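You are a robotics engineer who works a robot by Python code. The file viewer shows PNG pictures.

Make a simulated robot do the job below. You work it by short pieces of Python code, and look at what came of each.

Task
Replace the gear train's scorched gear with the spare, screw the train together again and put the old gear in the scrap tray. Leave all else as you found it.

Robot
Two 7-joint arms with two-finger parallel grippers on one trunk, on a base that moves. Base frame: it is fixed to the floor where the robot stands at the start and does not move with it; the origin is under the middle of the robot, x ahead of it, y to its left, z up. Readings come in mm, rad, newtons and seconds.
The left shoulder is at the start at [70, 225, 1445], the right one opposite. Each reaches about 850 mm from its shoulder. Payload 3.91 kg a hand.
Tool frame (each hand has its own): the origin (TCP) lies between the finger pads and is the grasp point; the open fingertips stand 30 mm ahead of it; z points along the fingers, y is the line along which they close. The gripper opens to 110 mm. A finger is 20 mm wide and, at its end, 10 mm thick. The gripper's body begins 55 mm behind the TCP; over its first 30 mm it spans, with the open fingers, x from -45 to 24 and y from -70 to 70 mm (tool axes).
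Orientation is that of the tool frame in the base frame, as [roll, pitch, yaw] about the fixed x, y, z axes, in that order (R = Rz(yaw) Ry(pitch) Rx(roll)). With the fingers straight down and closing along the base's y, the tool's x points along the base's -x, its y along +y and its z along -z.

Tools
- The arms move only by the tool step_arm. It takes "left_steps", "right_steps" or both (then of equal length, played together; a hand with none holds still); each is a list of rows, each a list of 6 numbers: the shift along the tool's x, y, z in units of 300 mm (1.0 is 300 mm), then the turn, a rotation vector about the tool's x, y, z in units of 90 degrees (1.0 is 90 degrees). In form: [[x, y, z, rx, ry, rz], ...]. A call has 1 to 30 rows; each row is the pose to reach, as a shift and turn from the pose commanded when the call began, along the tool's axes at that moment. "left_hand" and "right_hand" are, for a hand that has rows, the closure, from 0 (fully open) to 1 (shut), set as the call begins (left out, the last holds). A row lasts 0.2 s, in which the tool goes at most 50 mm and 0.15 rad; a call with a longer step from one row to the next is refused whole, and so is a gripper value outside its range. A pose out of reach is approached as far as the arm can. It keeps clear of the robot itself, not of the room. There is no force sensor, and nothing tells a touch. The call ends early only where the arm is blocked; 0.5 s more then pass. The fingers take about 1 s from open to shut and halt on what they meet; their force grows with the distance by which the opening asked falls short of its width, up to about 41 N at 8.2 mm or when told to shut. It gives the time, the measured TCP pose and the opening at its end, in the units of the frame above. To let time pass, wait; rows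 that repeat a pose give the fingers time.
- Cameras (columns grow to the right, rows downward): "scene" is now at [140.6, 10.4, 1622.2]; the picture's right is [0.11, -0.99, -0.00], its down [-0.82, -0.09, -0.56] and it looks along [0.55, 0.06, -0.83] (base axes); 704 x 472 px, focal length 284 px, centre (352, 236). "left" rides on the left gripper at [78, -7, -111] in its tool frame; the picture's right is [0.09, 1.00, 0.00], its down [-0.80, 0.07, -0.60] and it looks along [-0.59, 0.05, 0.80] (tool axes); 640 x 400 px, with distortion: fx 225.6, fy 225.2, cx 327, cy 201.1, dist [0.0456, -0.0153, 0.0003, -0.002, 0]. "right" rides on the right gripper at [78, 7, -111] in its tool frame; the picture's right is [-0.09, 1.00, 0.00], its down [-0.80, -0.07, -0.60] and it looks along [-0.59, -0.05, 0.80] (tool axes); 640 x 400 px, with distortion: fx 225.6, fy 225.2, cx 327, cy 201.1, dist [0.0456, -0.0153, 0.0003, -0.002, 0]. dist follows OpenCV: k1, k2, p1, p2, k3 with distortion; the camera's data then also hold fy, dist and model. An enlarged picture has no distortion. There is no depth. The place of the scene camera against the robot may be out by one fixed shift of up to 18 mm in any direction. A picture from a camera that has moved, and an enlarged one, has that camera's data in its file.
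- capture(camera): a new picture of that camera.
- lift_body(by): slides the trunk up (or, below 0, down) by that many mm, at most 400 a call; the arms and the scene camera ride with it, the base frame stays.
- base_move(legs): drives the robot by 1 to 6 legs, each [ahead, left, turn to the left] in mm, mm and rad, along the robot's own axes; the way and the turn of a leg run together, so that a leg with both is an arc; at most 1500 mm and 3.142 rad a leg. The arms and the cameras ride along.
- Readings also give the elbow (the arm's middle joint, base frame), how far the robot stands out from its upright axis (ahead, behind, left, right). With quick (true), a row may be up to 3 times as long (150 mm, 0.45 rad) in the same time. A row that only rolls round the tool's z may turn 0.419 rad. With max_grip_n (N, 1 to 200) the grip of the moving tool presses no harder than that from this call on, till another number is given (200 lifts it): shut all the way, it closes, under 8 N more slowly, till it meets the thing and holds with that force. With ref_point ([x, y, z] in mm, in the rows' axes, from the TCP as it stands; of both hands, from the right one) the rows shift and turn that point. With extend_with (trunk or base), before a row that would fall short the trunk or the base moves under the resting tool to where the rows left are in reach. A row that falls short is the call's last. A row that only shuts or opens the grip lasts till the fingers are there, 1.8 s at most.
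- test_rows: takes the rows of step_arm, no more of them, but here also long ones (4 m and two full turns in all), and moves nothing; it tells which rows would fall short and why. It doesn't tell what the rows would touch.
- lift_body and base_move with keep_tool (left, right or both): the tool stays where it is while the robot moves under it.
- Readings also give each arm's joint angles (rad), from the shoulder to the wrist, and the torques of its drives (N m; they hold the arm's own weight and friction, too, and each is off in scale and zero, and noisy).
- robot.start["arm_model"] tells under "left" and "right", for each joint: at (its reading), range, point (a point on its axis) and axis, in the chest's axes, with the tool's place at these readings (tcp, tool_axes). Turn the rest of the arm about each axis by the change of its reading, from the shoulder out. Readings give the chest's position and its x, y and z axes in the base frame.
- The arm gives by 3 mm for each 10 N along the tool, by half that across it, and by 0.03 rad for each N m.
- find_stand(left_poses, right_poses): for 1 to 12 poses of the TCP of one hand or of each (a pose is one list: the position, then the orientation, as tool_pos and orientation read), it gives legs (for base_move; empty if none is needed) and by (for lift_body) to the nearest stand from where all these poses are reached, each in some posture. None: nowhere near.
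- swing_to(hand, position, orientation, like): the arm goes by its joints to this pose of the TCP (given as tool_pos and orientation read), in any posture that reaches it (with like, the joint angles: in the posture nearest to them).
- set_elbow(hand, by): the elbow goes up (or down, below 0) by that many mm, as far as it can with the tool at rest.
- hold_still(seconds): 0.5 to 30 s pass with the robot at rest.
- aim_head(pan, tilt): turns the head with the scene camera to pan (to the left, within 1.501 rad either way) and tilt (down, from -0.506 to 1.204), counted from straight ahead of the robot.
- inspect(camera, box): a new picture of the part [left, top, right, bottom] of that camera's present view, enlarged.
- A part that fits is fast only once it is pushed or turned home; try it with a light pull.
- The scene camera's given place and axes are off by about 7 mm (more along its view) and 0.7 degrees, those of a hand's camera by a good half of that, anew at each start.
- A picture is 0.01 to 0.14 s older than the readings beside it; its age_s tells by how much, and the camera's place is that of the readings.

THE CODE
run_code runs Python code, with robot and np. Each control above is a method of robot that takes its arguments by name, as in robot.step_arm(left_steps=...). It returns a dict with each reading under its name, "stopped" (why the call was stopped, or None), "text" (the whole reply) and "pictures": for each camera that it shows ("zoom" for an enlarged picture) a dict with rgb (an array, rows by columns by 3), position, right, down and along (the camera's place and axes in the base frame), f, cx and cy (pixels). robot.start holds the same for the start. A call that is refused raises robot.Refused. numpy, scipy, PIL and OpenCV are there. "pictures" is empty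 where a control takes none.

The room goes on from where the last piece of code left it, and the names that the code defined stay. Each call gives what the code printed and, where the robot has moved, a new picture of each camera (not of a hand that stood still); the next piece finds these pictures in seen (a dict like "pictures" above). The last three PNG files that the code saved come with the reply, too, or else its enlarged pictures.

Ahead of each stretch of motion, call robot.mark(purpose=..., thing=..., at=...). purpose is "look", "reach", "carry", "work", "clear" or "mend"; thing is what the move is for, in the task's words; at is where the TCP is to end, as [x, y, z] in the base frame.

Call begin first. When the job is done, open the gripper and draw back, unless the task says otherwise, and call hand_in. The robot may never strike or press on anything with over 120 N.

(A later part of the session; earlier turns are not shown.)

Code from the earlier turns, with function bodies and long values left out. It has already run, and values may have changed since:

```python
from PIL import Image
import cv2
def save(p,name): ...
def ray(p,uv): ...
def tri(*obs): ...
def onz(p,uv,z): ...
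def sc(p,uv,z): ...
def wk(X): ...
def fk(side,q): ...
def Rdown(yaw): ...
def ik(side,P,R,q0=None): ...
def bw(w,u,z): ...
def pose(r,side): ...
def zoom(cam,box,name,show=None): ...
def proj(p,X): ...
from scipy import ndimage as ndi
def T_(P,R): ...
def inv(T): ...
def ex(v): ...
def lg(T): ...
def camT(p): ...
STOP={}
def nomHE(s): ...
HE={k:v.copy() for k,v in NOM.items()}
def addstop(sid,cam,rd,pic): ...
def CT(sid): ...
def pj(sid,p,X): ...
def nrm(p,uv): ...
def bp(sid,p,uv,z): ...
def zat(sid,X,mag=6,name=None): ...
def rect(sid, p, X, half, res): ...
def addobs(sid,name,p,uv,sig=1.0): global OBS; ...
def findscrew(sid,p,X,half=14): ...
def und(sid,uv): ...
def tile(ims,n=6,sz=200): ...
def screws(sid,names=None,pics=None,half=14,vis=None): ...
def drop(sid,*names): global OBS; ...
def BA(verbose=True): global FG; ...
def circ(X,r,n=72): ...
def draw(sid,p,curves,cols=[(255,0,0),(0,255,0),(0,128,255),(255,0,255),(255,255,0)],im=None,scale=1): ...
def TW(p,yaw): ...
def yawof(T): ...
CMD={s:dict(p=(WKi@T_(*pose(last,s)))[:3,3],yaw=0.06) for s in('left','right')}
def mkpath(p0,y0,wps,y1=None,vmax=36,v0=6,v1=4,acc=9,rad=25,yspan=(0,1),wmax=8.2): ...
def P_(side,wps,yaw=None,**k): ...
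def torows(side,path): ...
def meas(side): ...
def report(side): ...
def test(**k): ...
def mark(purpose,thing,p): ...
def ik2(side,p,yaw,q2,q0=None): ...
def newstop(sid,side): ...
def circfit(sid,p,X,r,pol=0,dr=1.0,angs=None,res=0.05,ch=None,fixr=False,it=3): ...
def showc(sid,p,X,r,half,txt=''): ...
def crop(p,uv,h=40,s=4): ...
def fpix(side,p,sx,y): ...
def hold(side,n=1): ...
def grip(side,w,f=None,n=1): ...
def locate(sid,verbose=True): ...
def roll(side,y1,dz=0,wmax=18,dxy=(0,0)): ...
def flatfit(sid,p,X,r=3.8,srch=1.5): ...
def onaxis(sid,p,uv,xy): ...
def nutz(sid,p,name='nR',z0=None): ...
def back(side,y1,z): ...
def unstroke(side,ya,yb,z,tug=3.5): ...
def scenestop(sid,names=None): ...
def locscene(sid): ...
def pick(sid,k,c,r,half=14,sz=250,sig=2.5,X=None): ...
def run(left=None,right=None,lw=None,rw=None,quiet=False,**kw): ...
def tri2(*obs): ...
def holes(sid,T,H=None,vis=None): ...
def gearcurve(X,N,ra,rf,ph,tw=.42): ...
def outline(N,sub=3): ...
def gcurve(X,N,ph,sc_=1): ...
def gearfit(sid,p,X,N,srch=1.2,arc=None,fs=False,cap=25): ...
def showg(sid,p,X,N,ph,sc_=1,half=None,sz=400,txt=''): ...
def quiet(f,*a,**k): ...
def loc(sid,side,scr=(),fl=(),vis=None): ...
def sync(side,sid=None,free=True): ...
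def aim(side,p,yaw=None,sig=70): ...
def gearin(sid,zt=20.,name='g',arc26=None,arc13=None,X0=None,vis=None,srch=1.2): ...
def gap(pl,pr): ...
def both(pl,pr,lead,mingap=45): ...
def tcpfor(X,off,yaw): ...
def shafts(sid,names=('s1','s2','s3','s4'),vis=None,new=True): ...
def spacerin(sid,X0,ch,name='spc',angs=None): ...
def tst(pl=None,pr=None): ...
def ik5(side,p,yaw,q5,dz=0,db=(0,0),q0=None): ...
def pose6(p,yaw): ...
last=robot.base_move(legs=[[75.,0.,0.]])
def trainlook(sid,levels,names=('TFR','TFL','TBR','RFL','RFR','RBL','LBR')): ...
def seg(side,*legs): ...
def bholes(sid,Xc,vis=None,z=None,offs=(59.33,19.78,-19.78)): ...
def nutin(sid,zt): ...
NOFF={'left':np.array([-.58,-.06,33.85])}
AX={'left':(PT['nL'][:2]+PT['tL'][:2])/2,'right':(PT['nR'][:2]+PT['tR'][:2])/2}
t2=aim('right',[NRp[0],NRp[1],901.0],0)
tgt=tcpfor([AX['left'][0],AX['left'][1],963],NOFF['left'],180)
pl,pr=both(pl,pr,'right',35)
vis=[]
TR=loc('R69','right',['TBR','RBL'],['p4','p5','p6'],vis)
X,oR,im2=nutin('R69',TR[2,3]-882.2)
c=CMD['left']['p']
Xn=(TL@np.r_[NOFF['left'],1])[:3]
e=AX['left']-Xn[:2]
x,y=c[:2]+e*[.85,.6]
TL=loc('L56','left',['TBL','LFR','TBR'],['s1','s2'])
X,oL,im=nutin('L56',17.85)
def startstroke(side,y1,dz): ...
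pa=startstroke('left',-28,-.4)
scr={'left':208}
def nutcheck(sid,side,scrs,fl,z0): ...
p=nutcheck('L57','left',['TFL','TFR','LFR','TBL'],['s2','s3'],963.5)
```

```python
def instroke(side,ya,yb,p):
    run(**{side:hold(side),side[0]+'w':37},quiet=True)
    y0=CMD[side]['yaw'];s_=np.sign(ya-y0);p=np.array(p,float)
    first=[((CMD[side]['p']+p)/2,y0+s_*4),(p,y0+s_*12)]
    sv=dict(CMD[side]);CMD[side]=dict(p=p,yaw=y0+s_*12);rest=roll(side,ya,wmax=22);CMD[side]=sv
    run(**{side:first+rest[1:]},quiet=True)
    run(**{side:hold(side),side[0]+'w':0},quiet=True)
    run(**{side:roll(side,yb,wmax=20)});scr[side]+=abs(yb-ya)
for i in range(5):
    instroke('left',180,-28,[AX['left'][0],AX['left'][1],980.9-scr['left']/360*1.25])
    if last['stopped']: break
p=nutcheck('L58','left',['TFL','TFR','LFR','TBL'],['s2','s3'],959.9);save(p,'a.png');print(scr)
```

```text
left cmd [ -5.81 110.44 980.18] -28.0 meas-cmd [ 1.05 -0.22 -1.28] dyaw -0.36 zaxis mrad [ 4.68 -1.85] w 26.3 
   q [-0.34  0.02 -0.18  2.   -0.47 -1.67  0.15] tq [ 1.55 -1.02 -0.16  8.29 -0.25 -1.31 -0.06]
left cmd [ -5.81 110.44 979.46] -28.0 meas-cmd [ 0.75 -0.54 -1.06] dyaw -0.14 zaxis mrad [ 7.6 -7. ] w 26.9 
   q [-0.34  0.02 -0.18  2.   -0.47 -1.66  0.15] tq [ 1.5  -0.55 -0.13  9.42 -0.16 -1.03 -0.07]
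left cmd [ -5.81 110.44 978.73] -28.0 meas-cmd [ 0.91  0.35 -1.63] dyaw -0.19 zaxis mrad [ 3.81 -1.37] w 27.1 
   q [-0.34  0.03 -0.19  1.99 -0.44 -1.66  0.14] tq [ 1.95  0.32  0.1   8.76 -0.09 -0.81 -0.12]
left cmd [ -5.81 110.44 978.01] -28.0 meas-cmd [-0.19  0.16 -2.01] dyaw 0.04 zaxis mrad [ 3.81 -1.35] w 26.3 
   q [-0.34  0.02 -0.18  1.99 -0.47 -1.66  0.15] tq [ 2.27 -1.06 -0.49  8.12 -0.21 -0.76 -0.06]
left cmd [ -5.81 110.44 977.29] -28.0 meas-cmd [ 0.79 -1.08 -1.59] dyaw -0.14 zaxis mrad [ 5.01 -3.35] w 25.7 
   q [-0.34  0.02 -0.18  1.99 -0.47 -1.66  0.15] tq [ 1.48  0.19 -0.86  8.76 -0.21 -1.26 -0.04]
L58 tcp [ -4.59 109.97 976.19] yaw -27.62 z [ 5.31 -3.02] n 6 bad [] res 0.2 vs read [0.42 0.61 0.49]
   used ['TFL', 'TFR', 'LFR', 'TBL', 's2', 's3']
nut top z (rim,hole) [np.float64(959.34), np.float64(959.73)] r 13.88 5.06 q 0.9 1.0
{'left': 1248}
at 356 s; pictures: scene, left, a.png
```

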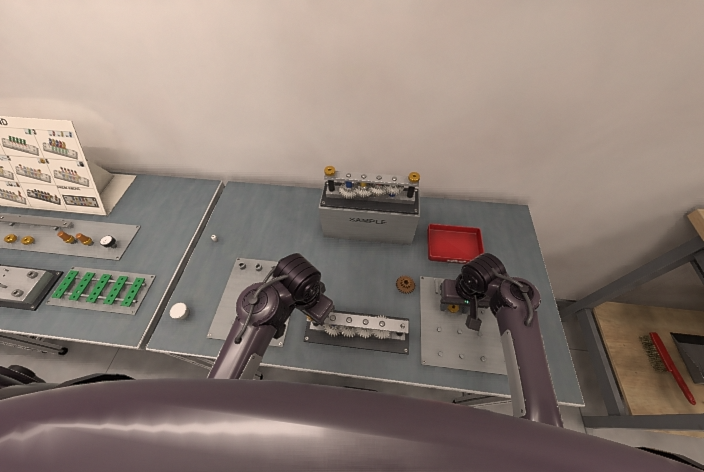

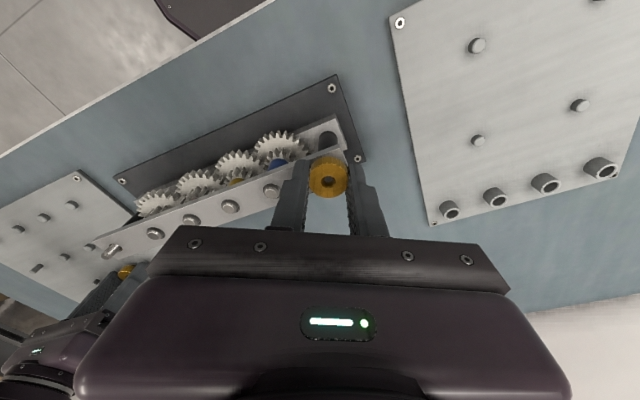

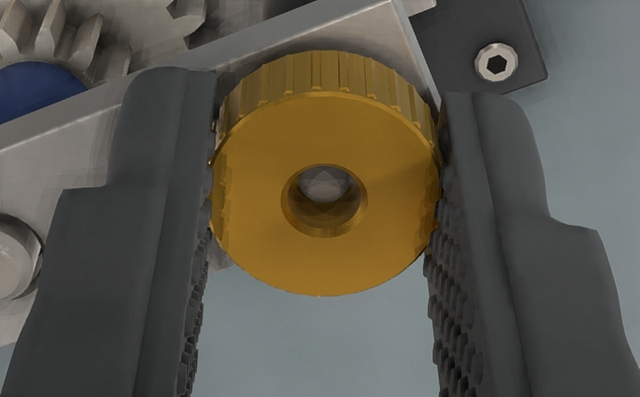

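```python
instroke('left',180,50,[AX['left'][0]-.3,AX['left'][1],977.0])
def tq7(side): return last[side+'_joint torques'][6]
pics=[]
def nutpic(side):
    return robot.inspect(camera=side,box=[275,140,381,206])['pictures']['zoom']['rgb']
pics.append(nutpic('left'))
while abs(tq7('left'))<.3 and CMD['left']['yaw']>-25:
    run(left=roll('left',CMD['left']['yaw']-26,wmax=9.9));scr['left']+=26;pics.append(nutpic('left'))
print(scr);Image.fromarray(np.hstack([cv2.resize(p,(480,298)) for p in pics[-3:]])).save('a.png')
```

```text
left cmd [ -6.11 110.44 977.  ] 50.0 meas-cmd [ 0.91 -0.29 -1.  ] dyaw 0.37 zaxis mrad [2.5  0.52] w 26.1 
   q [-0.32  0.15 -0.38  2.    0.16 -1.65  1.12] tq [ 1.7   0.08  0.39  9.29 -0.08 -0.99 -0.1 ]
left cmd [ -6.11 110.44 977.  ] 24.0 meas-cmd [ 1.14 -0.57 -1.1 ] dyaw 0.01 zaxis mrad [5.22 0.58] w 26.0 
   q [-0.33  0.12 -0.32  2.   -0.02 -1.65  0.78] tq [ 2.33 -0.33  0.18  9.   -0.15 -0.58 -0.11]
left cmd [ -6.11 110.44 977.  ] -2.0 meas-cmd [ 1.25 -0.92 -1.2 ] dyaw 0.29 zaxis mrad [ 4.95 -1.74] w 26.0 
   q [-0.34  0.08 -0.26  2.   -0.2  -1.65  0.44] tq [ 1.68  0.5  -0.05  8.25 -0.19 -1.15 -0.12]
left cmd [ -6.11 110.44 977.  ] -28.0 meas-cmd [ 1.76  0.81 -1.8 ] dyaw 0.32 zaxis mrad [ 4.57 -4.2 ] w 26.0 
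   q [-0.34  0.02 -0.19  1.99 -0.45 -1.65  0.14] tq [ 1.27  0.46  0.12  7.75 -0.31 -1.21 -0.25]
{'left': 1456}
at 366 s; pictures: scene, a.png
```

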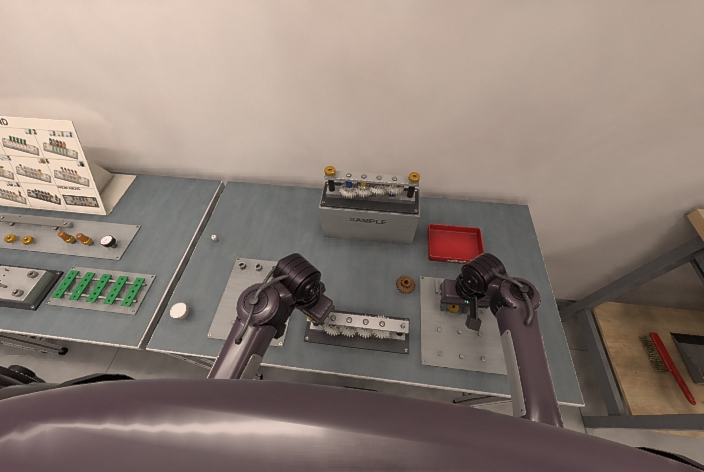

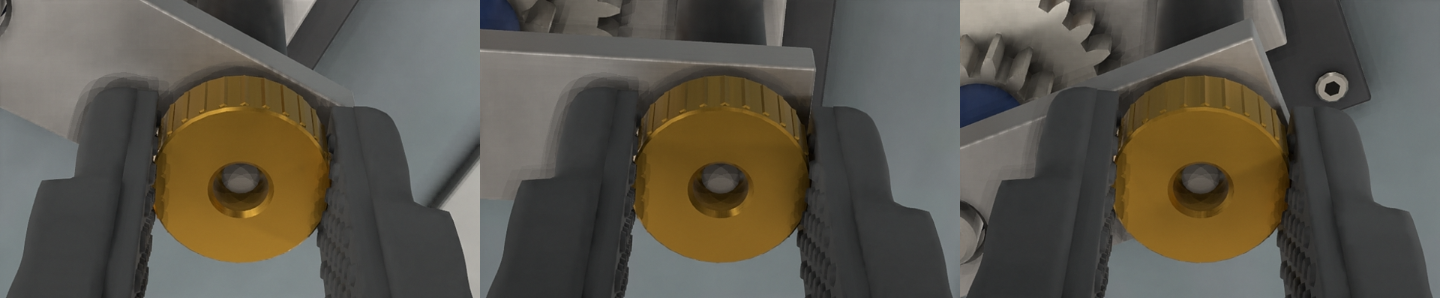

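```python
instroke('left',60,48,[AX['left'][0]-.6,AX['left'][1],977.3]);pics=[nutpic('left')]
while abs(tq7('left'))<.55 and CMD['left']['yaw']>10:
    run(left=roll('left',CMD['left']['yaw']-10,wmax=9.9));scr['left']+=10;pics.append(nutpic('left'))
print(scr);Image.fromarray(np.hstack([p[60:330,170:480] for p in pics[-5:]])).save('a.png')
```

```text
left cmd [ -6.41 110.44 977.3 ] 48.0 meas-cmd [ 0.21 -0.51 -0.3 ] dyaw 0.71 zaxis mrad [1.11 0.36] w 27.0 
   q [-0.32  0.14 -0.37  2.    0.14 -1.66  1.11] tq [ 1.7  -0.32  0.29  8.16 -0.28 -0.44 -0.26]
left cmd [ -6.41 110.44 977.3 ] 38.0 meas-cmd [ 0.21 -0.51 -0.3 ] dyaw 0.91 zaxis mrad [1.93 0.8 ] w 27.0 
   q [-0.33  0.13 -0.35  2.    0.07 -1.65  0.98] tq [ 1.62  0.94  0.64  8.17 -0.27 -0.43 -0.22]
left cmd [ -6.41 110.44 977.3 ] 28.0 meas-cmd [ 0.24 -0.42 -0.4 ] dyaw 0.65 zaxis mrad [ 1.32 -4.51] w 26.1 
   q [-0.33  0.11 -0.32  2.01 -0.01 -1.65  0.84] tq [ 1.99  0.15  0.84  7.79 -0.13 -0.59 -0.14]
left cmd [ -6.41 110.44 977.3 ] 18.0 meas-cmd [ 0.24 -0.42 -0.4 ] dyaw 0.91 zaxis mrad [ 4.35 -6.53] w 26.1 
   q [-0.34  0.1  -0.3   2.01 -0.07 -1.65  0.71] tq [ 1.58 -0.65  0.51  7.56 -0.24 -0.35 -0.32]
left cmd [ -6.41 110.44 977.3 ] 8.0 meas-cmd [ 0.21 -0.51 -0.4 ] dyaw 0.83 zaxis mrad [ 8.46 -2.32] w 26.0 
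   q [-0.34  0.09 -0.28  2.01 -0.14 -1.65  0.59] tq [ 2.3   0.59 -0.14  7.68 -0.36 -0.6  -0.32]
{'left': 1508}
at 373 s; pictures: scene, left, a.png
```

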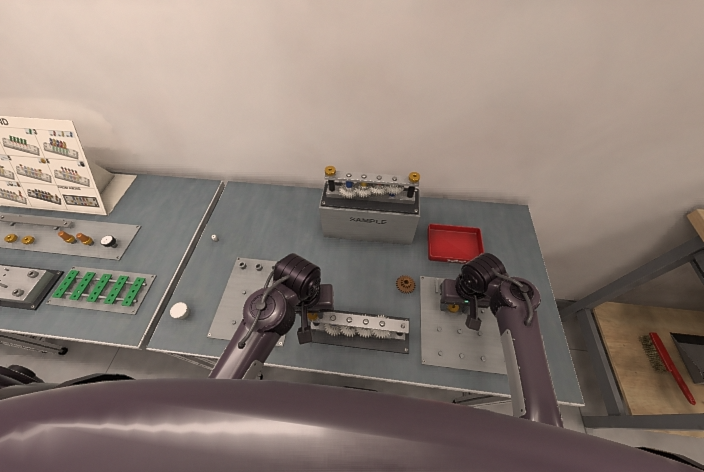

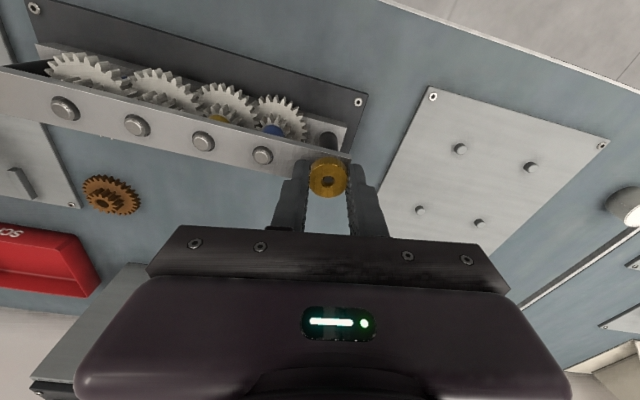

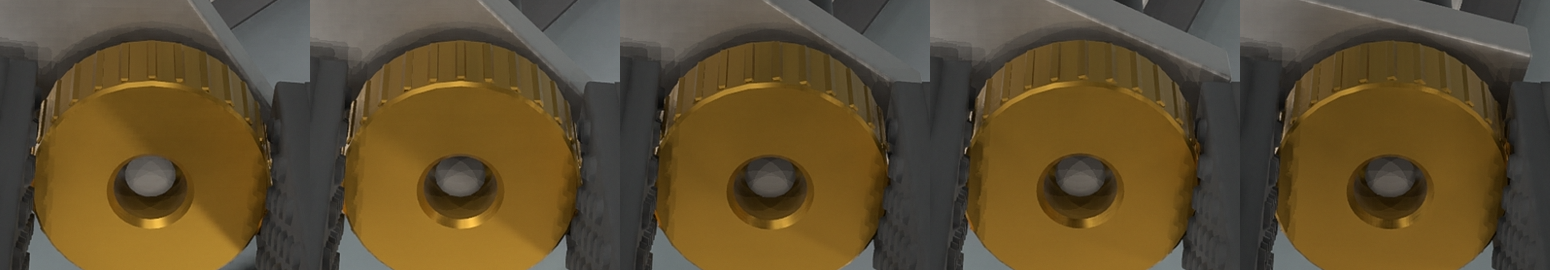

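```python
def ribs(side,rgb,zt):
    he=HE[side];p=robot.inspect(camera=side,box=[275,140,381,206])['pictures']['zoom'];g=rgb.astype(np.float32).mean(2)
    A=np.radians(np.arange(-50,50,.25));rows=[]
    for z in np.arange(zt-.5,zt+9,.1):
        X=np.c_[13.9*np.cos(A),13.9*np.sin(A),np.full(len(A),z)];Y=(X-he[:3,3])@he[:3,:3];uv=Y[:,:2]/Y[:,2:]*p['f']+[p['cx'],p['cy']]
        rows.append(ndi.map_coordinates(g,[uv[:,1],uv[:,0]],order=1))
    im=np.array(rows);s_=im[25:75].mean(0);s_=s_-ndi.gaussian_filter1d(s_,20)
    Ns=np.arange(20,37);F=[np.sum(s_*np.hanning(len(s_))*np.exp(-1j*N*A)) for N in Ns]
    return im,s_
def shift(a,b): 
    ks=np.arange(-40,41);c_=[np.dot(a[50:-50],np.roll(b,-k)[50:-50]) for k in ks];pk=[k for i,k in enumerate(ks[1:-1],1) if c_[i]>c_[i-1] and c_[i]>=c_[i+1] and c_[i]>.6*max(c_)];return [k*.25 for k in pk]
for i in range(3):
    run(left=roll('left',CMD['left']['yaw']-9,wmax=9.9));scr['left']+=9;pics.append(nutpic('left'))
    if abs(tq7('left'))>.6: break
R_=[ribs('left',p,18) for p in pics];print([shift(a[1],b[1]) for a,b in zip(R_,R_[1:])],scr)
Image.fromarray(np.clip(np.vstack([r_[0][::2] for r_ in R_])*2,0,255).astype(np.uint8)).resize((800,96*len(R_))).save('a.png')
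p=nutcheck('L59','left',['TFL','TFR','LFR','TBL'],['s2','s3'],959.2)
```

```text
left cmd [ -6.41 110.44 977.3 ] -1.0 meas-cmd [ 0.21 -0.51 -0.5 ] dyaw 1.18 zaxis mrad [ 1.01 -4.59] w 26.0 
   q [-0.34  0.07 -0.26  2.   -0.2  -1.65  0.47] tq [ 1.58 -0.2  -0.01  7.75 -0.39 -0.46 -0.27]
left cmd [ -6.41 110.44 977.3 ] -10.0 meas-cmd [ 0.18 -0.61 -0.5 ] dyaw 1.13 zaxis mrad [ 3.4  -4.17] w 26.0 
   q [-0.34  0.06 -0.24  2.   -0.27 -1.65  0.36] tq [ 1.29 -0.42 -0.15  7.62 -0.42 -0.55 -0.38]
left cmd [ -6.41 110.44 977.3 ] -19.0 meas-cmd [ 0.08 -0.58 -0.5 ] dyaw 1.23 zaxis mrad [ 5.57 -5.56] w 26.0 
   q [-0.34  0.05 -0.22  2.   -0.33 -1.65  0.24] tq [ 1.49  0.18 -0.55  7.86 -0.44 -0.5  -0.43]
[[np.float64(-0.5)], [np.float64(2.75)], [np.float64(-2.0)], [np.float64(-0.75)], [np.float64(-0.5)], [np.float64(-0.25)], [np.float64(-0.25)]] {'left': 1535}
L59 tcp [ -5.6  110.62 977.07] yaw -17.59 z [ 5.55 -5.02] n 5 bad [] res 0.2 vs read [0.73 0.76 0.27]
   used ['TFL', 'TFR', 'LFR', 's2', 's3']
nut top z (rim,hole) [np.float64(958.53), np.float64(958.93)] r 13.88 5.05 q 0.96 0.98
at 376 s; pictures: scene, left, a.png
```

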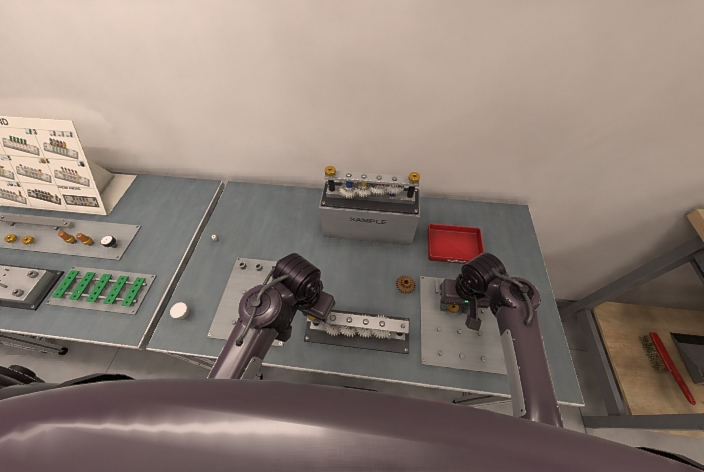

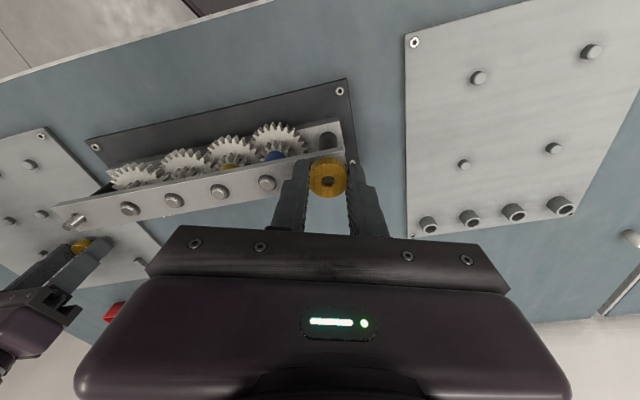

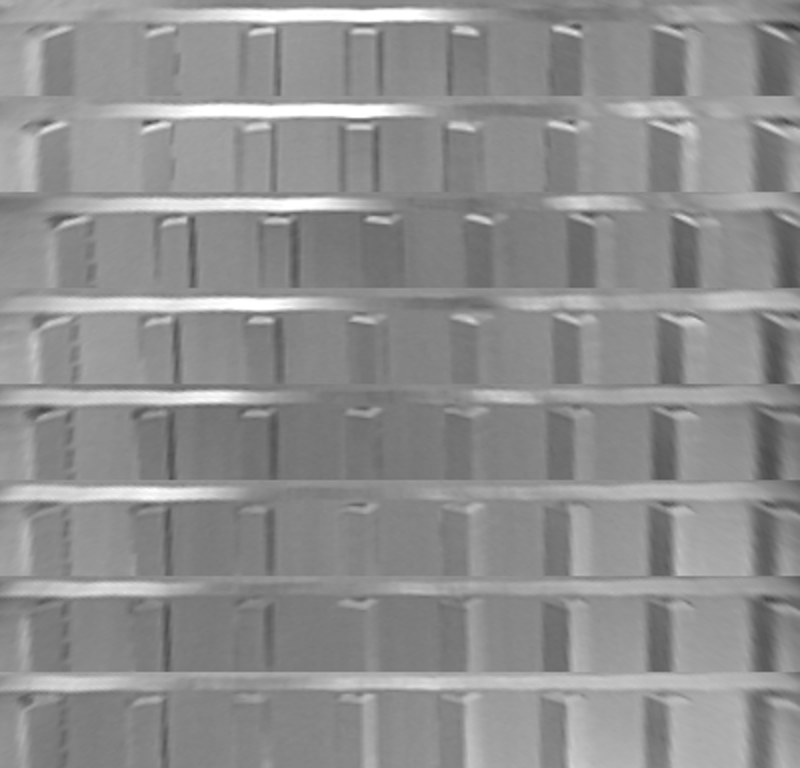

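```python
c=CMD['right']['p']
mark("clear","left thumb nut (right hand grips the right nut)",[0,270,1020])
run(left=hold('left'),right=[(c+[.9,0,-.5],0.)],lw=50,quiet=True)
run(right=hold('right'),rw=0)
TR=loc('R70','right',['TBR'],['p4','p5','p6'])
def nutin(sid,zt):
    T=STOP[sid]['tool'];X0=(T@[0,0,zt,1])[:3];p=zat(sid,X0,name=sid+'nut');best=None
    for dx in(-1.2,-.6,0,.6,1.2):
        X,r,q=circfit(sid,p,(T@[dx,0,zt,1])[:3],5.05,0,.35,it=3)
        if abs(r-5.05)<.12 and(best is None or q>best[2]): best=(X,r,q)
    X,r,q=best;o=(inv(T)@np.r_[X,1])[:3];print('nut',X,round(r,2),round(q,2),'tool',o);return X,o,draw(sid,p,[circ(X,r),circ(X,13.5)])
X,oR,im=nutin('R70',TR[2,3]-882.2);NOFF['right']=oR+[0,0,16]
sync('right','R70');c=CMD['right']['p'];cl=CMD['left']['p']
pl=P_('left',[[cl[0],cl[1],1015],[0,270,1020]],20,rad=22,yspan=(5,1))
tgt=aim('right',tcpfor([AX['right'][0],AX['right'][1],963],NOFF['right'],22),22)
pr=P_('right',[[c[0],c[1],1014],[tgt[0],tgt[1],1014],tgt],22,rad=[45,14],v0=3,v1=3,acc=7,yspan=(140,-5))
pl,pr=both(pl,pr,'left',35)
mark("carry","right thumb nut, onto its stud (left hand draws back)",[AX['right'][0],AX['right'][1],981])
run(left=pl,right=pr)
vis=[];TR=loc('R71','right',['TFR','TFL','RFL','RBL','LFR'],['s3','s4'],vis);X,o,im2=nutin('R71',oR[2])
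Image.fromarray(tile(vis,8,130)).save('a.png');Image.fromarray(np.hstack([im,im2])).save('b.png')
```

```text
right cmd [  80.11 -247.49  900.33] 0.0 meas-cmd [-0.64  0.23  0.97] dyaw -0.05 zaxis mrad [-6.    0.41] w 26.4 
   q [-0.04  0.07  0.07  1.52 -0.73 -1.46  0.66] tq [ 8.26  0.65  0.37  7.95 -0.06 -0.13  0.02]
R70 tcp [  79.86 -247.25  900.42] yaw 0.06 z [-5.36  0.24] n 4 bad [] res 0.34 vs read [ 0.39  0.01 -0.88]
   used ['TBR', 'p4', 'p5', 'p6']
nut [  80.62 -247.36  882.19] 5.06 0.89 tool [-0.86 -0.12 18.23]
rows 9 14 delay 0 gap 206
Traceback (most recent call last):
  File "code108", line 20, in <module>
    run(left=pl,right=pr)
    ~~~^^^^^^^^^^^^^^^^^^
  File "code33", line 10, in run
    if not t.startswith('every'): raise RuntimeError(t)
                                  ^^^^^^^^^^^^^^^^^^^^^
RuntimeError: left hand would fall short: row 3, 4, 5, 6, 7, 8, 9, 10, 11, 12, 13, 14 (row 3: the arm would meet the robot's body; short by 26.0 mm and 0.105 rad; another posture of the arm reaches the last pose; with extend_with the robot looks for a place from which the rows are in reach)
at 377 s; pictures: scene, right, left, 1272_zoom.png, 1273_zoom.png, 1274_zoom.png
```

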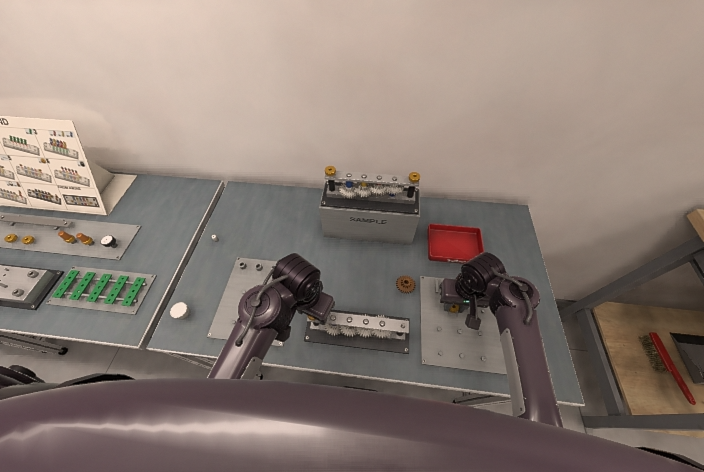

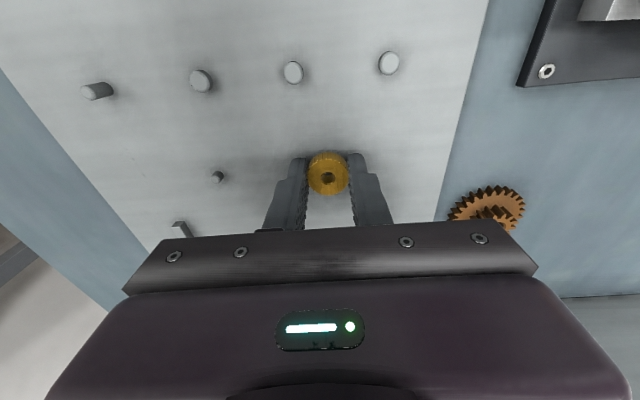

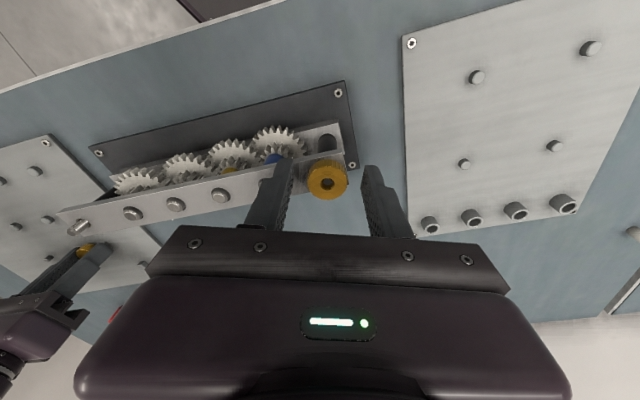

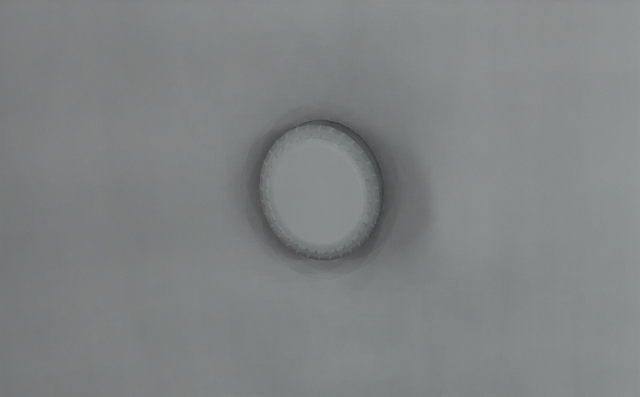

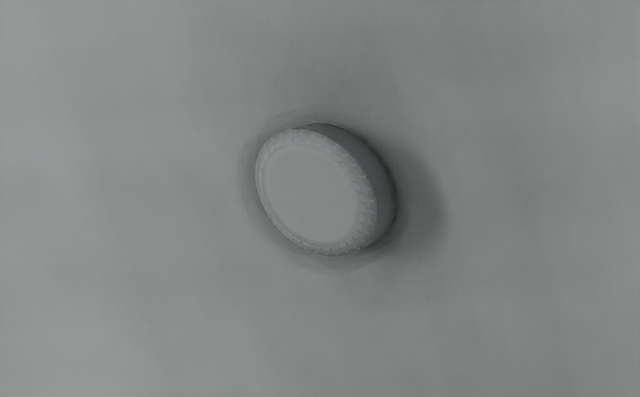

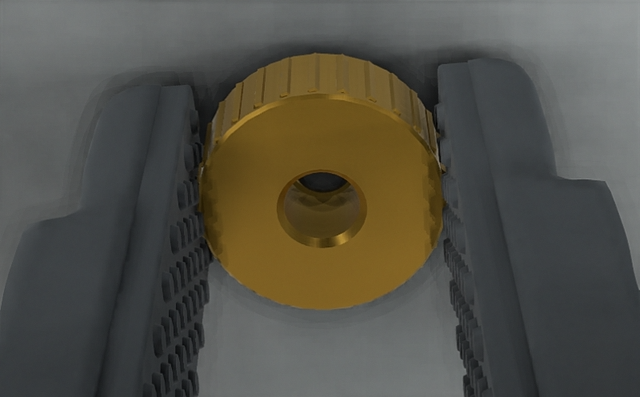

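```python
for ys,y1 in(((0,70),55),((0,50),60),((0,40),70)):
    pl=P_('left',[[cl[0],cl[1],1012],[10,260,1015]],y1,rad=18,yspan=ys)
    t=tst(pl,pr);print(len(pl),t)
    if t.startswith('every'): break
pl,pr=both(pl,pr,'left',35)
run(left=pl,right=pr,lw=110)
vis=[];TR=loc('R71','right',['TFR','TFL','RFL','RBL','LFR'],['s3','s4'],vis);X,o,im2=nutin('R71',oR[2])
Image.fromarray(tile(vis,8,130)).save('a.png');Image.fromarray(im2).save('b.png')
```

```text
16 every row is in reach
rows 16 14 delay 0 gap 110
left cmd [  10.  260. 1015.] 55.0 meas-cmd [-0.57  1.21 -1.4 ] dyaw 0.07 zaxis mrad [-4.99 -2.61] w 110.0 
   q [-0.32 -0.04  0.17  2.09  0.07 -1.77  0.71] tq [ 3.85  2.04 -0.17  8.5  -0.04  0.02 -0.01]
right cmd [  -7.14 -106.57  997.53] 22.0 meas-cmd [-0.52  2.49  0.07] dyaw -0.16 zaxis mrad [ 0.04 -2.78] w 26.4 
   q [ 1.19  0.53 -1.81  1.91 -1.27 -0.45  2.54] tq [13.23 -0.25  6.55  3.07 -0.13 -0.02  0.02]
R71 tcp [  -6.98 -105.17  996.9 ] yaw 21.82 z [-0.81 -3.07] n 7 bad [] res 0.13 vs read [ 0.68 -1.09 -0.7 ]
   used ['TFR', 'TFL', 'RFL', 'RBL', 'LFR', 's3', 's4']
nut [  -6.03 -104.96  978.67] 5.06 0.87 tool [-1.   -0.11 18.23]
at 384 s; pictures: scene, right, left, a.png, b.png
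```

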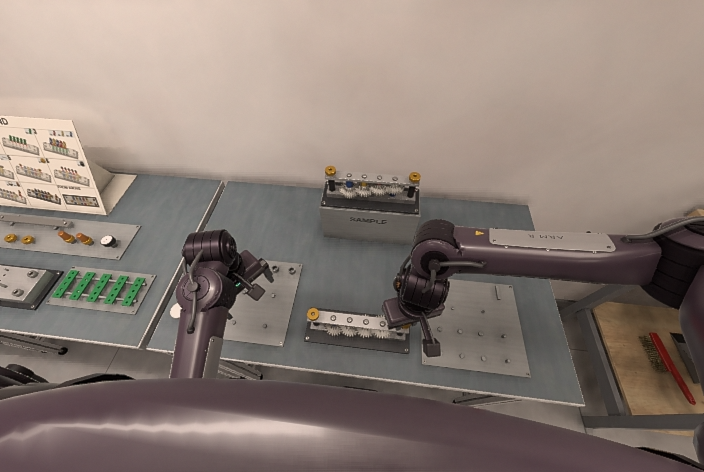

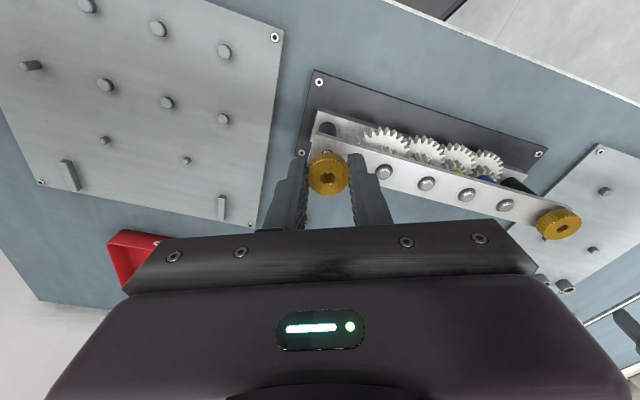

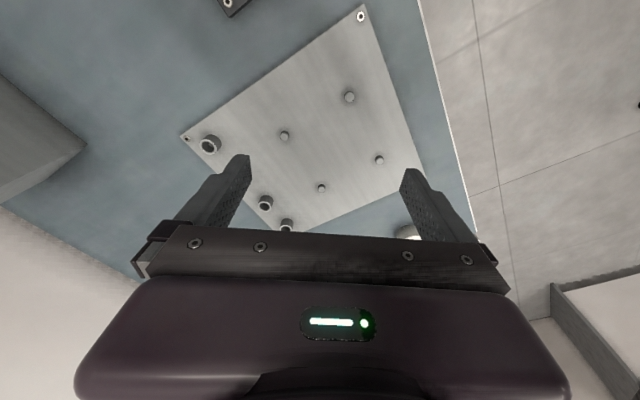

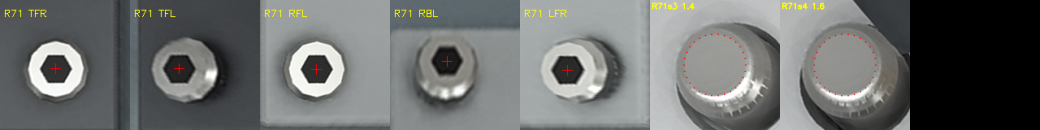

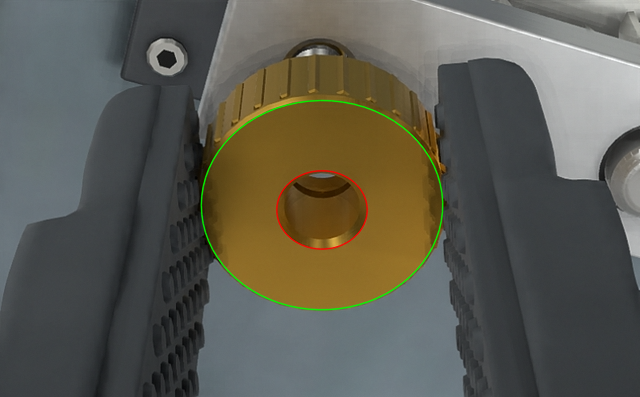

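```python
print(last['text'][:1300]);print('elbow',wk(np.array(last['right_elbow'])))
for y in(100,200,300,330,345): print(y,tst(None,roll('right',y,wmax=20))[:120])
for y in(-10,-60,-120,-170): print(y,tst(None,roll('right',y,wmax=20))[:120])
save(zoom('scene',[310,150,500,277],'chk'),'a.png')
```

```text
t: 383.5
left_tool_pos: [608.8, 223.4, 1013.6]
left_orientation: [3.139, -0.005, -1.889]
left_grip_width: 110.0
left_joint angles: [-0.318, -0.042, 0.169, 2.089, 0.075, -1.772, 0.712]
left_joint torques: [3.85, 2.04, -0.17, 8.5, -0.04, 0.02, -0.01]
left_elbow: [287.6, 57.0, 1153.2]
right_tool_pos: [697.4, -131.4, 997.6]
right_orientation: [-3.139, -0.001, -2.469]
right_grip_width: 26.4
right_joint angles: [1.194, 0.534, -1.806, 1.906, -1.267, -0.447, 2.536]
right_joint torques: [13.23, -0.25, 6.55, 3.07, -0.13, -0.02, 0.02]
right_elbow: [763.4, -401.7, 1345.2]
left joints allow a turn about the tool's z of: [0.349, -2.793]
right joints allow a turn about the tool's z of: [0.524, -5.76]
trunk travel left (down, up): [-940.0, 0.0]
robot x, y, heading: [354.1, -145.1, 0.288]
stands out: [423.0, 265.0, 334.0, 428.0]
chest position: [360.0, -146.4, 1445.6]
chest axes: [[0.9575, 0.2884, -0.0029], [-0.2885, 0.9575, -0.0002], [0.0027, 0.0011, 1.0]]
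head pan, tilt: [0.115, 0.976]
elbow [ -22.12 -381.95 1345.2 ]
100 every row is in reach
200 every row is in reach
300 every row is in reach
330 every row is in reach
345 every row is in reach
-10 every row is in reach
-60 right hand would fall short: row 4, 5, 6, 7 (row 4: joint 5, 7 at its end (1 is at the shoulder); short by 1.0 mm and 0.
-120 right hand would fall short: row 4, 5, 6, 7, 8, 9, 10 (row 4: joint 5, 7 at its end (1 is at the shoulder); short by 3.0
-170 right hand would fall short: row 3, 4, 5, 6, 7, 8, 9, 10, 11, 12 (row 3: joint 5, 7 at its end (1 is at the shoulder); s
at 384 s; pictures: scene, a.png
```

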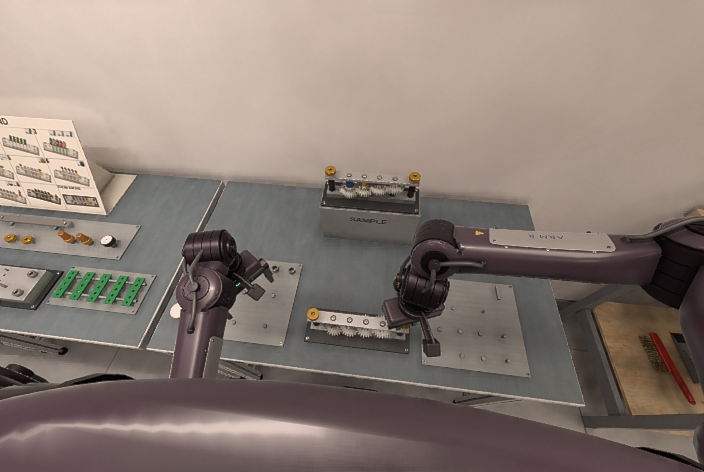

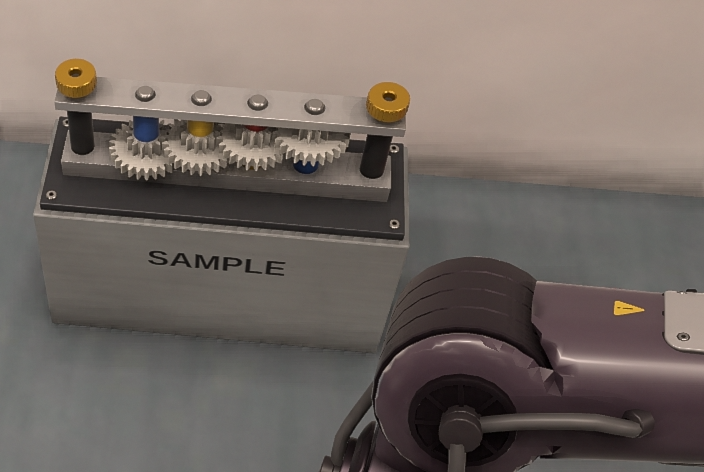

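```python
run(right=roll('right',328,wmax=22));print('elbow',wk(np.array(last['right_elbow'])))
vis=[];TR=loc('R72','right',['TFR','TFL','RFL','RBL','RFR','TBR'],['s3','s4'],vis);X,o,im2=nutin('R72',oR[2]);print(AX['right'])
Image.fromarray(tile(vis,8,130)).save('a.png')
```

```text
right cmd [  -7.14 -106.57  997.53] 328.0 meas-cmd [0.42 1.47 0.17] dyaw -0.15 zaxis mrad [-4.89 -5.9 ] w 26.4 
   q [ 1.61  0.31 -2.31  1.95 -0.87 -0.21 -2.6 ] tq [14.39 -1.03  5.48  1.3  -0.03 -0.17  0.01]
elbow [  21.4  -321.82 1446.3 ]
R72 tcp [  -5.57 -105.69  997.5 ] yaw -32.57 z [-4.13 -4.72] n 5 bad [] res 0.2 vs read [ 1.14 -0.6  -0.2 ]
   used ['TFR', 'RFL', 'RFR', 's3', 's4']
nut [  -4.88 -106.4   979.27] 5.07 0.98 tool [-0.98 -0.11 18.23]
[  -5.09 -105.55]
at 387 s; pictures: scene, right, a.png
```

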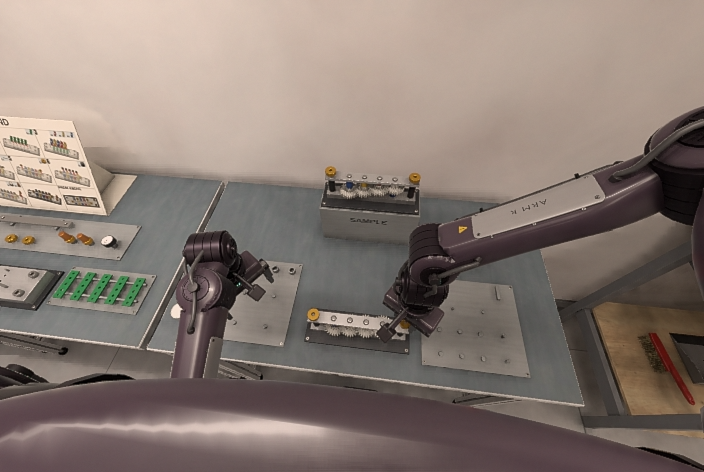

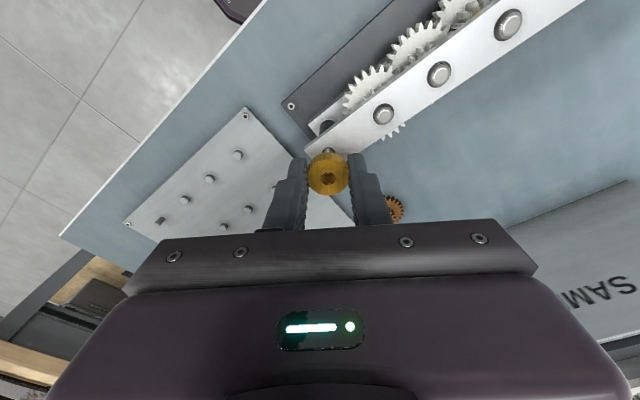

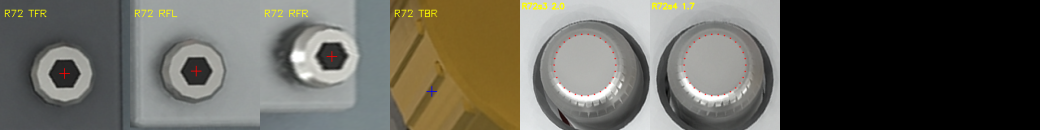

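```python
NOFF['right']=o+[0,0,16];sync('right','R72',False);c=CMD['right']['p']
Xn=(TR@np.r_[NOFF['right'],1])[:3];e=AX['right']-Xn[:2];print(e);x,y=c[:2]+e*.75
run(right=seg('right',([x,y,c[2]-4],3.5,3.5,3),([x,y,980.6],3,3,1.5)))
TR=loc('R73','right',['TFR','RFL','RFR'],['s3','s4']);X,o,im=nutin('R73',oR[2])
assert X[2]<965 and np.linalg.norm(X[:2]-AX['right'])<.8
mark("work","right thumb nut: screw on",CMD['right']['p'])
pa=startstroke('right',98,-.5);print(len(pa));run(right=pa);scr['right']=230
p=nutcheck('R74','right',['TFR','TBR','TFL','TBL','RFL','RBL'],['s3','s4'],963.3);save(p,'a.png');print('elbow',wk(np.array(last['right_elbow'])))
```

```text
[-0.14  0.92]
right cmd [  -5.68 -105.    980.6 ] 328.0 meas-cmd [0.06 0.41 1.7 ] dyaw -0.09 zaxis mrad [-0.75 -4.95] w 26.4 
   q [ 1.57  0.29 -2.33  1.91 -0.85 -0.23 -2.62] tq [12.07 -1.28  4.52  0.72  0.05  0.    0.05]
R73 tcp [  -6.11 -104.65  982.49] yaw -32.16 z [-1.59 -4.74] n 5 bad [] res 0.13 vs read [-0.49 -0.05  0.19]
   used ['TFR', 'RFL', 'RFR', 's3', 's4']
nut [  -5.46 -105.28  964.26] 5.05 0.87 tool [-0.87 -0.11 18.23]
29
right cmd [  -4.88 -106.59  980.1 ] 98.0 meas-cmd [0.8  0.18 1.3 ] dyaw 0.04 zaxis mrad [0.31 2.06] w 26.4 
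   q [ 1.07  0.55 -1.71  1.85 -1.29 -0.52  1.12] tq [11.61 -0.24  5.73  2.52  0.08 -0.28  0.06]
R74 tcp [  -5.14 -106.6   981.51] yaw 98.67 z [0.34 1.64] n 5 bad [] res 0.21 vs read [-1.07 -0.19  0.11]
   used ['TFR', 'TBR', 'RFL', 'RBL', 's4']
nut top z (rim,hole) [np.float64(963.33), np.float64(963.1)] r 13.64 5.05 q 0.96 0.93
elbow [ -36.07 -387.05 1313.6 ]
at 395 s; pictures: scene, right, a.png
```

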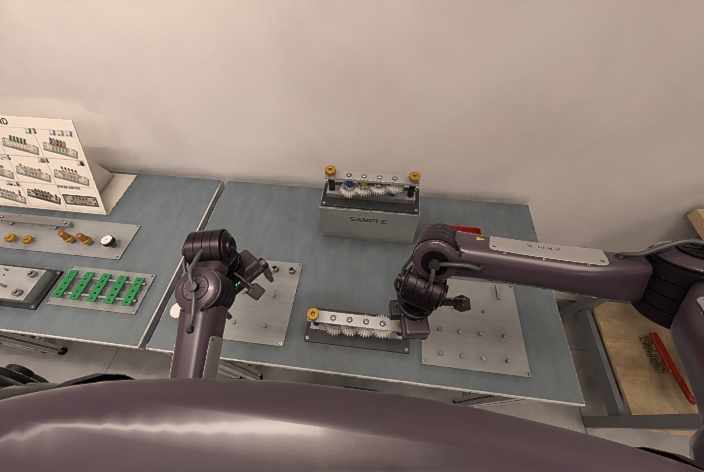

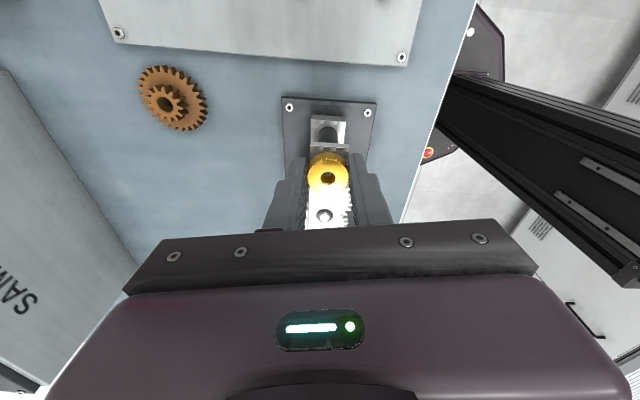

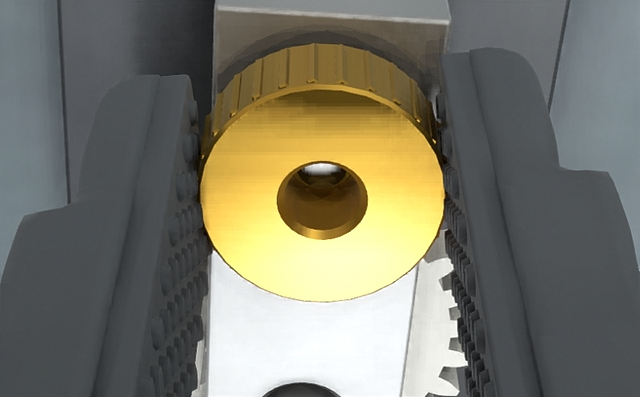

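```python
for i in range(3):
    instroke('right',326,6,[AX['right'][0]-.2,AX['right'][1],981.2-scr['right']/360*1.25]);print('elbow',wk(np.array(last['right_elbow'])))
    if last['stopped']: break
p=nutcheck('R75','right',['TFR','TBR','TFL','RFL','RBL'],['s3','s4'],960);save(p,'a.png');print(scr)
```

```text
right cmd [  -5.29 -105.55  980.4 ] 6.0 meas-cmd [-1.02 -0.29 -1.8 ] dyaw 0.25 zaxis mrad [-2.7 -2.9] w 26.9 
   q [ 1.06  0.55 -1.7   1.85 -1.29 -0.53  2.72] tq [12.53 -0.21  6.83  3.58 -0.08 -0.12  0.07]
elbow [ -37.07 -385.5  1311.4 ]
right cmd [  -5.29 -105.55  979.29] 6.0 meas-cmd [-0.71 -1.01 -1.99] dyaw -0.26 zaxis mrad [-0.84 -1.68] w 26.8 
   q [ 1.02  0.55 -1.66  1.84 -1.31 -0.55  2.71] tq [12.46 -0.14  6.63  3.75 -0.14 -0.14  0.04]
elbow [ -44.07 -385.18 1306.7 ]
right cmd [  -5.29 -105.55  978.18] 6.0 meas-cmd [-1.27 -0.43 -0.78] dyaw -0.38 zaxis mrad [ 1.25 -2.48] w 27.0 
   q [ 1.05  0.55 -1.69  1.85 -1.29 -0.54  2.72] tq [12.05 -0.61  6.59  4.39 -0.54  0.37  0.09]
elbow [ -38.04 -382.81 1308.3 ]
R75 tcp [  -5.27 -105.36  976.8 ] yaw 6.37 z [1.84 0.32] n 5 bad [] res 0.17 vs read [ 1.29  0.62 -0.6 ]
   used ['TFR', 'TFL', 'RFL', 's3', 's4']
nut top z (rim,hole) [np.float64(959.21), np.float64(959.57)] r 13.94 5.07 q 0.95 0.89
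{'left': 1535, 'right': 1190}
at 423 s; pictures: scene, right, a.png
```

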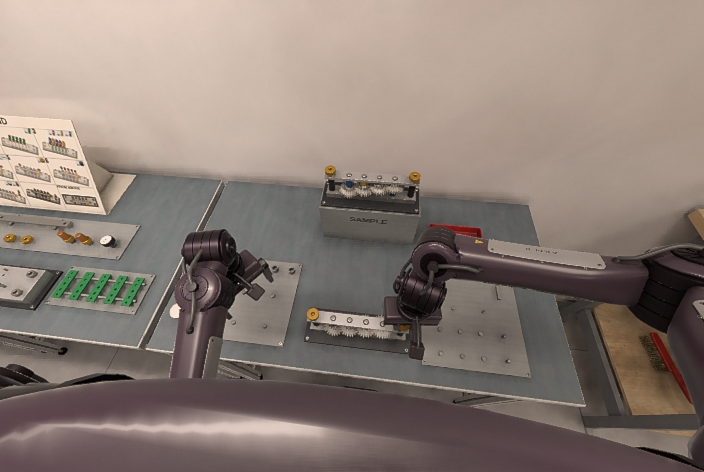

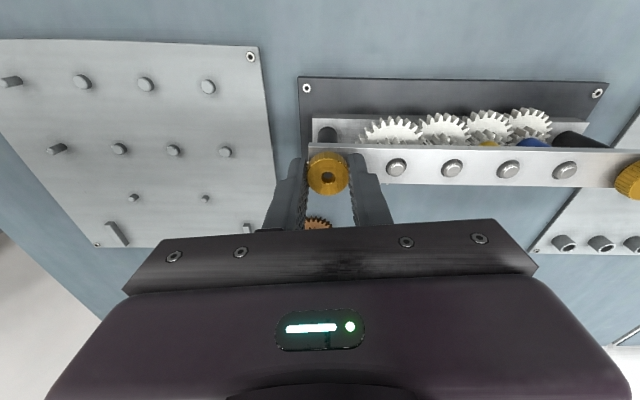

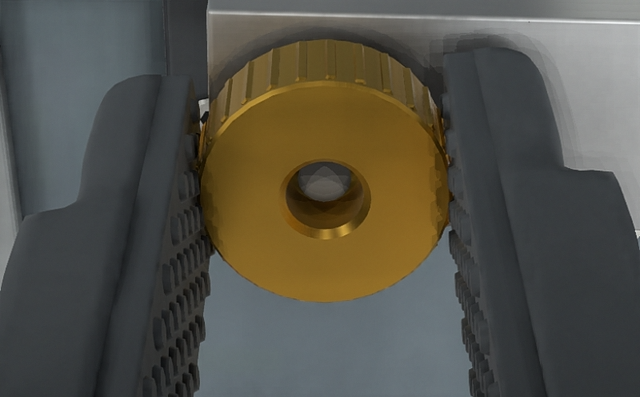

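```python
instroke('right',336,90,[AX['right'][0]-.2,AX['right'][1],977.3]);pics=[nutpic('right')]
while abs(tq7('right'))<.36 and CMD['right']['yaw']>10:
    run(right=roll('right',CMD['right']['yaw']-21,wmax=9.9));scr['right']+=21;pics.append(nutpic('right'))
R_=[ribs('right',p,18) for p in pics];print([shift(a[1],b[1]) for a,b in zip(R_,R_[1:])],scr)
Image.fromarray(np.clip(np.vstack([r_[0][::2] for r_ in R_])*1.5,0,255).astype(np.uint8)).resize((800,96*len(R_))).save('a.png')
p=nutcheck('R76','right',['TFR','TBR','TFL','RFL','RBL'],['s3','s4'],959)
```

```text
right cmd [  -5.29 -105.55  977.3 ] 90.0 meas-cmd [ 1.06  0.02 -3.1 ] dyaw -0.21 zaxis mrad [-1.59  0.01] w 26.7 
   q [ 1.07  0.55 -1.72  1.84 -1.27 -0.52  1.26] tq [12.   -1.16  6.94  4.77 -0.23  0.49  0.08]
right cmd [  -5.29 -105.55  977.3 ] 69.0 meas-cmd [ 0.77  0.11 -3.1 ] dyaw 0.22 zaxis mrad [-0.74 -0.79] w 26.7 
   q [ 1.09  0.55 -1.74  1.84 -1.26 -0.51  1.62] tq [12.17 -0.32  6.67  3.68 -0.02  0.28  0.03]
right cmd [  -5.29 -105.55  977.3 ] 48.0 meas-cmd [ 0.61  0.26 -3.2 ] dyaw 0.42 zaxis mrad [ 0.3  -0.27] w 26.7 
   q [ 1.09  0.54 -1.75  1.84 -1.26 -0.51  1.98] tq [12.52 -0.69  6.83  3.15 -0.08 -0.15  0.13]
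right cmd [  -5.29 -105.55  977.3 ] 27.0 meas-cmd [-0.5  -0.66 -2.1 ] dyaw -0.06 zaxis mrad [-1.08 -0.09] w 26.7 
   q [ 1.04  0.55 -1.68  1.84 -1.29 -0.54  2.34] tq [14.51 -0.49  8.09  4.54 -0.28 -0.19  0.18]
right cmd [  -5.29 -105.55  977.3 ] 6.0 meas-cmd [-0.54 -0.44 -2.1 ] dyaw 0.48 zaxis mrad [-0.07  0.59] w 26.7 
   q [ 1.05  0.55 -1.7   1.84 -1.28 -0.53  2.7 ] tq [14.31 -0.1   8.59  4.01  0.02 -0.11  0.33]
[[np.float64(0.0)], [np.float64(0.0)], [np.float64(0.0)], [np.float64(0.0)]] {'left': 1535, 'right': 1520}
R76 tcp [  -5.63 -105.45  975.52] yaw 6.79 z [0.19 0.71] n 5 bad [] res 0.13 vs read [0.2  0.54 0.32]
   used ['TFR', 'TFL', 'RFL', 's3', 's4']
nut top z (rim,hole) [np.float64(958.63), np.float64(958.43)] r 13.63 5.06 q 0.94 0.92
at 436 s; pictures: scene, a.png
```

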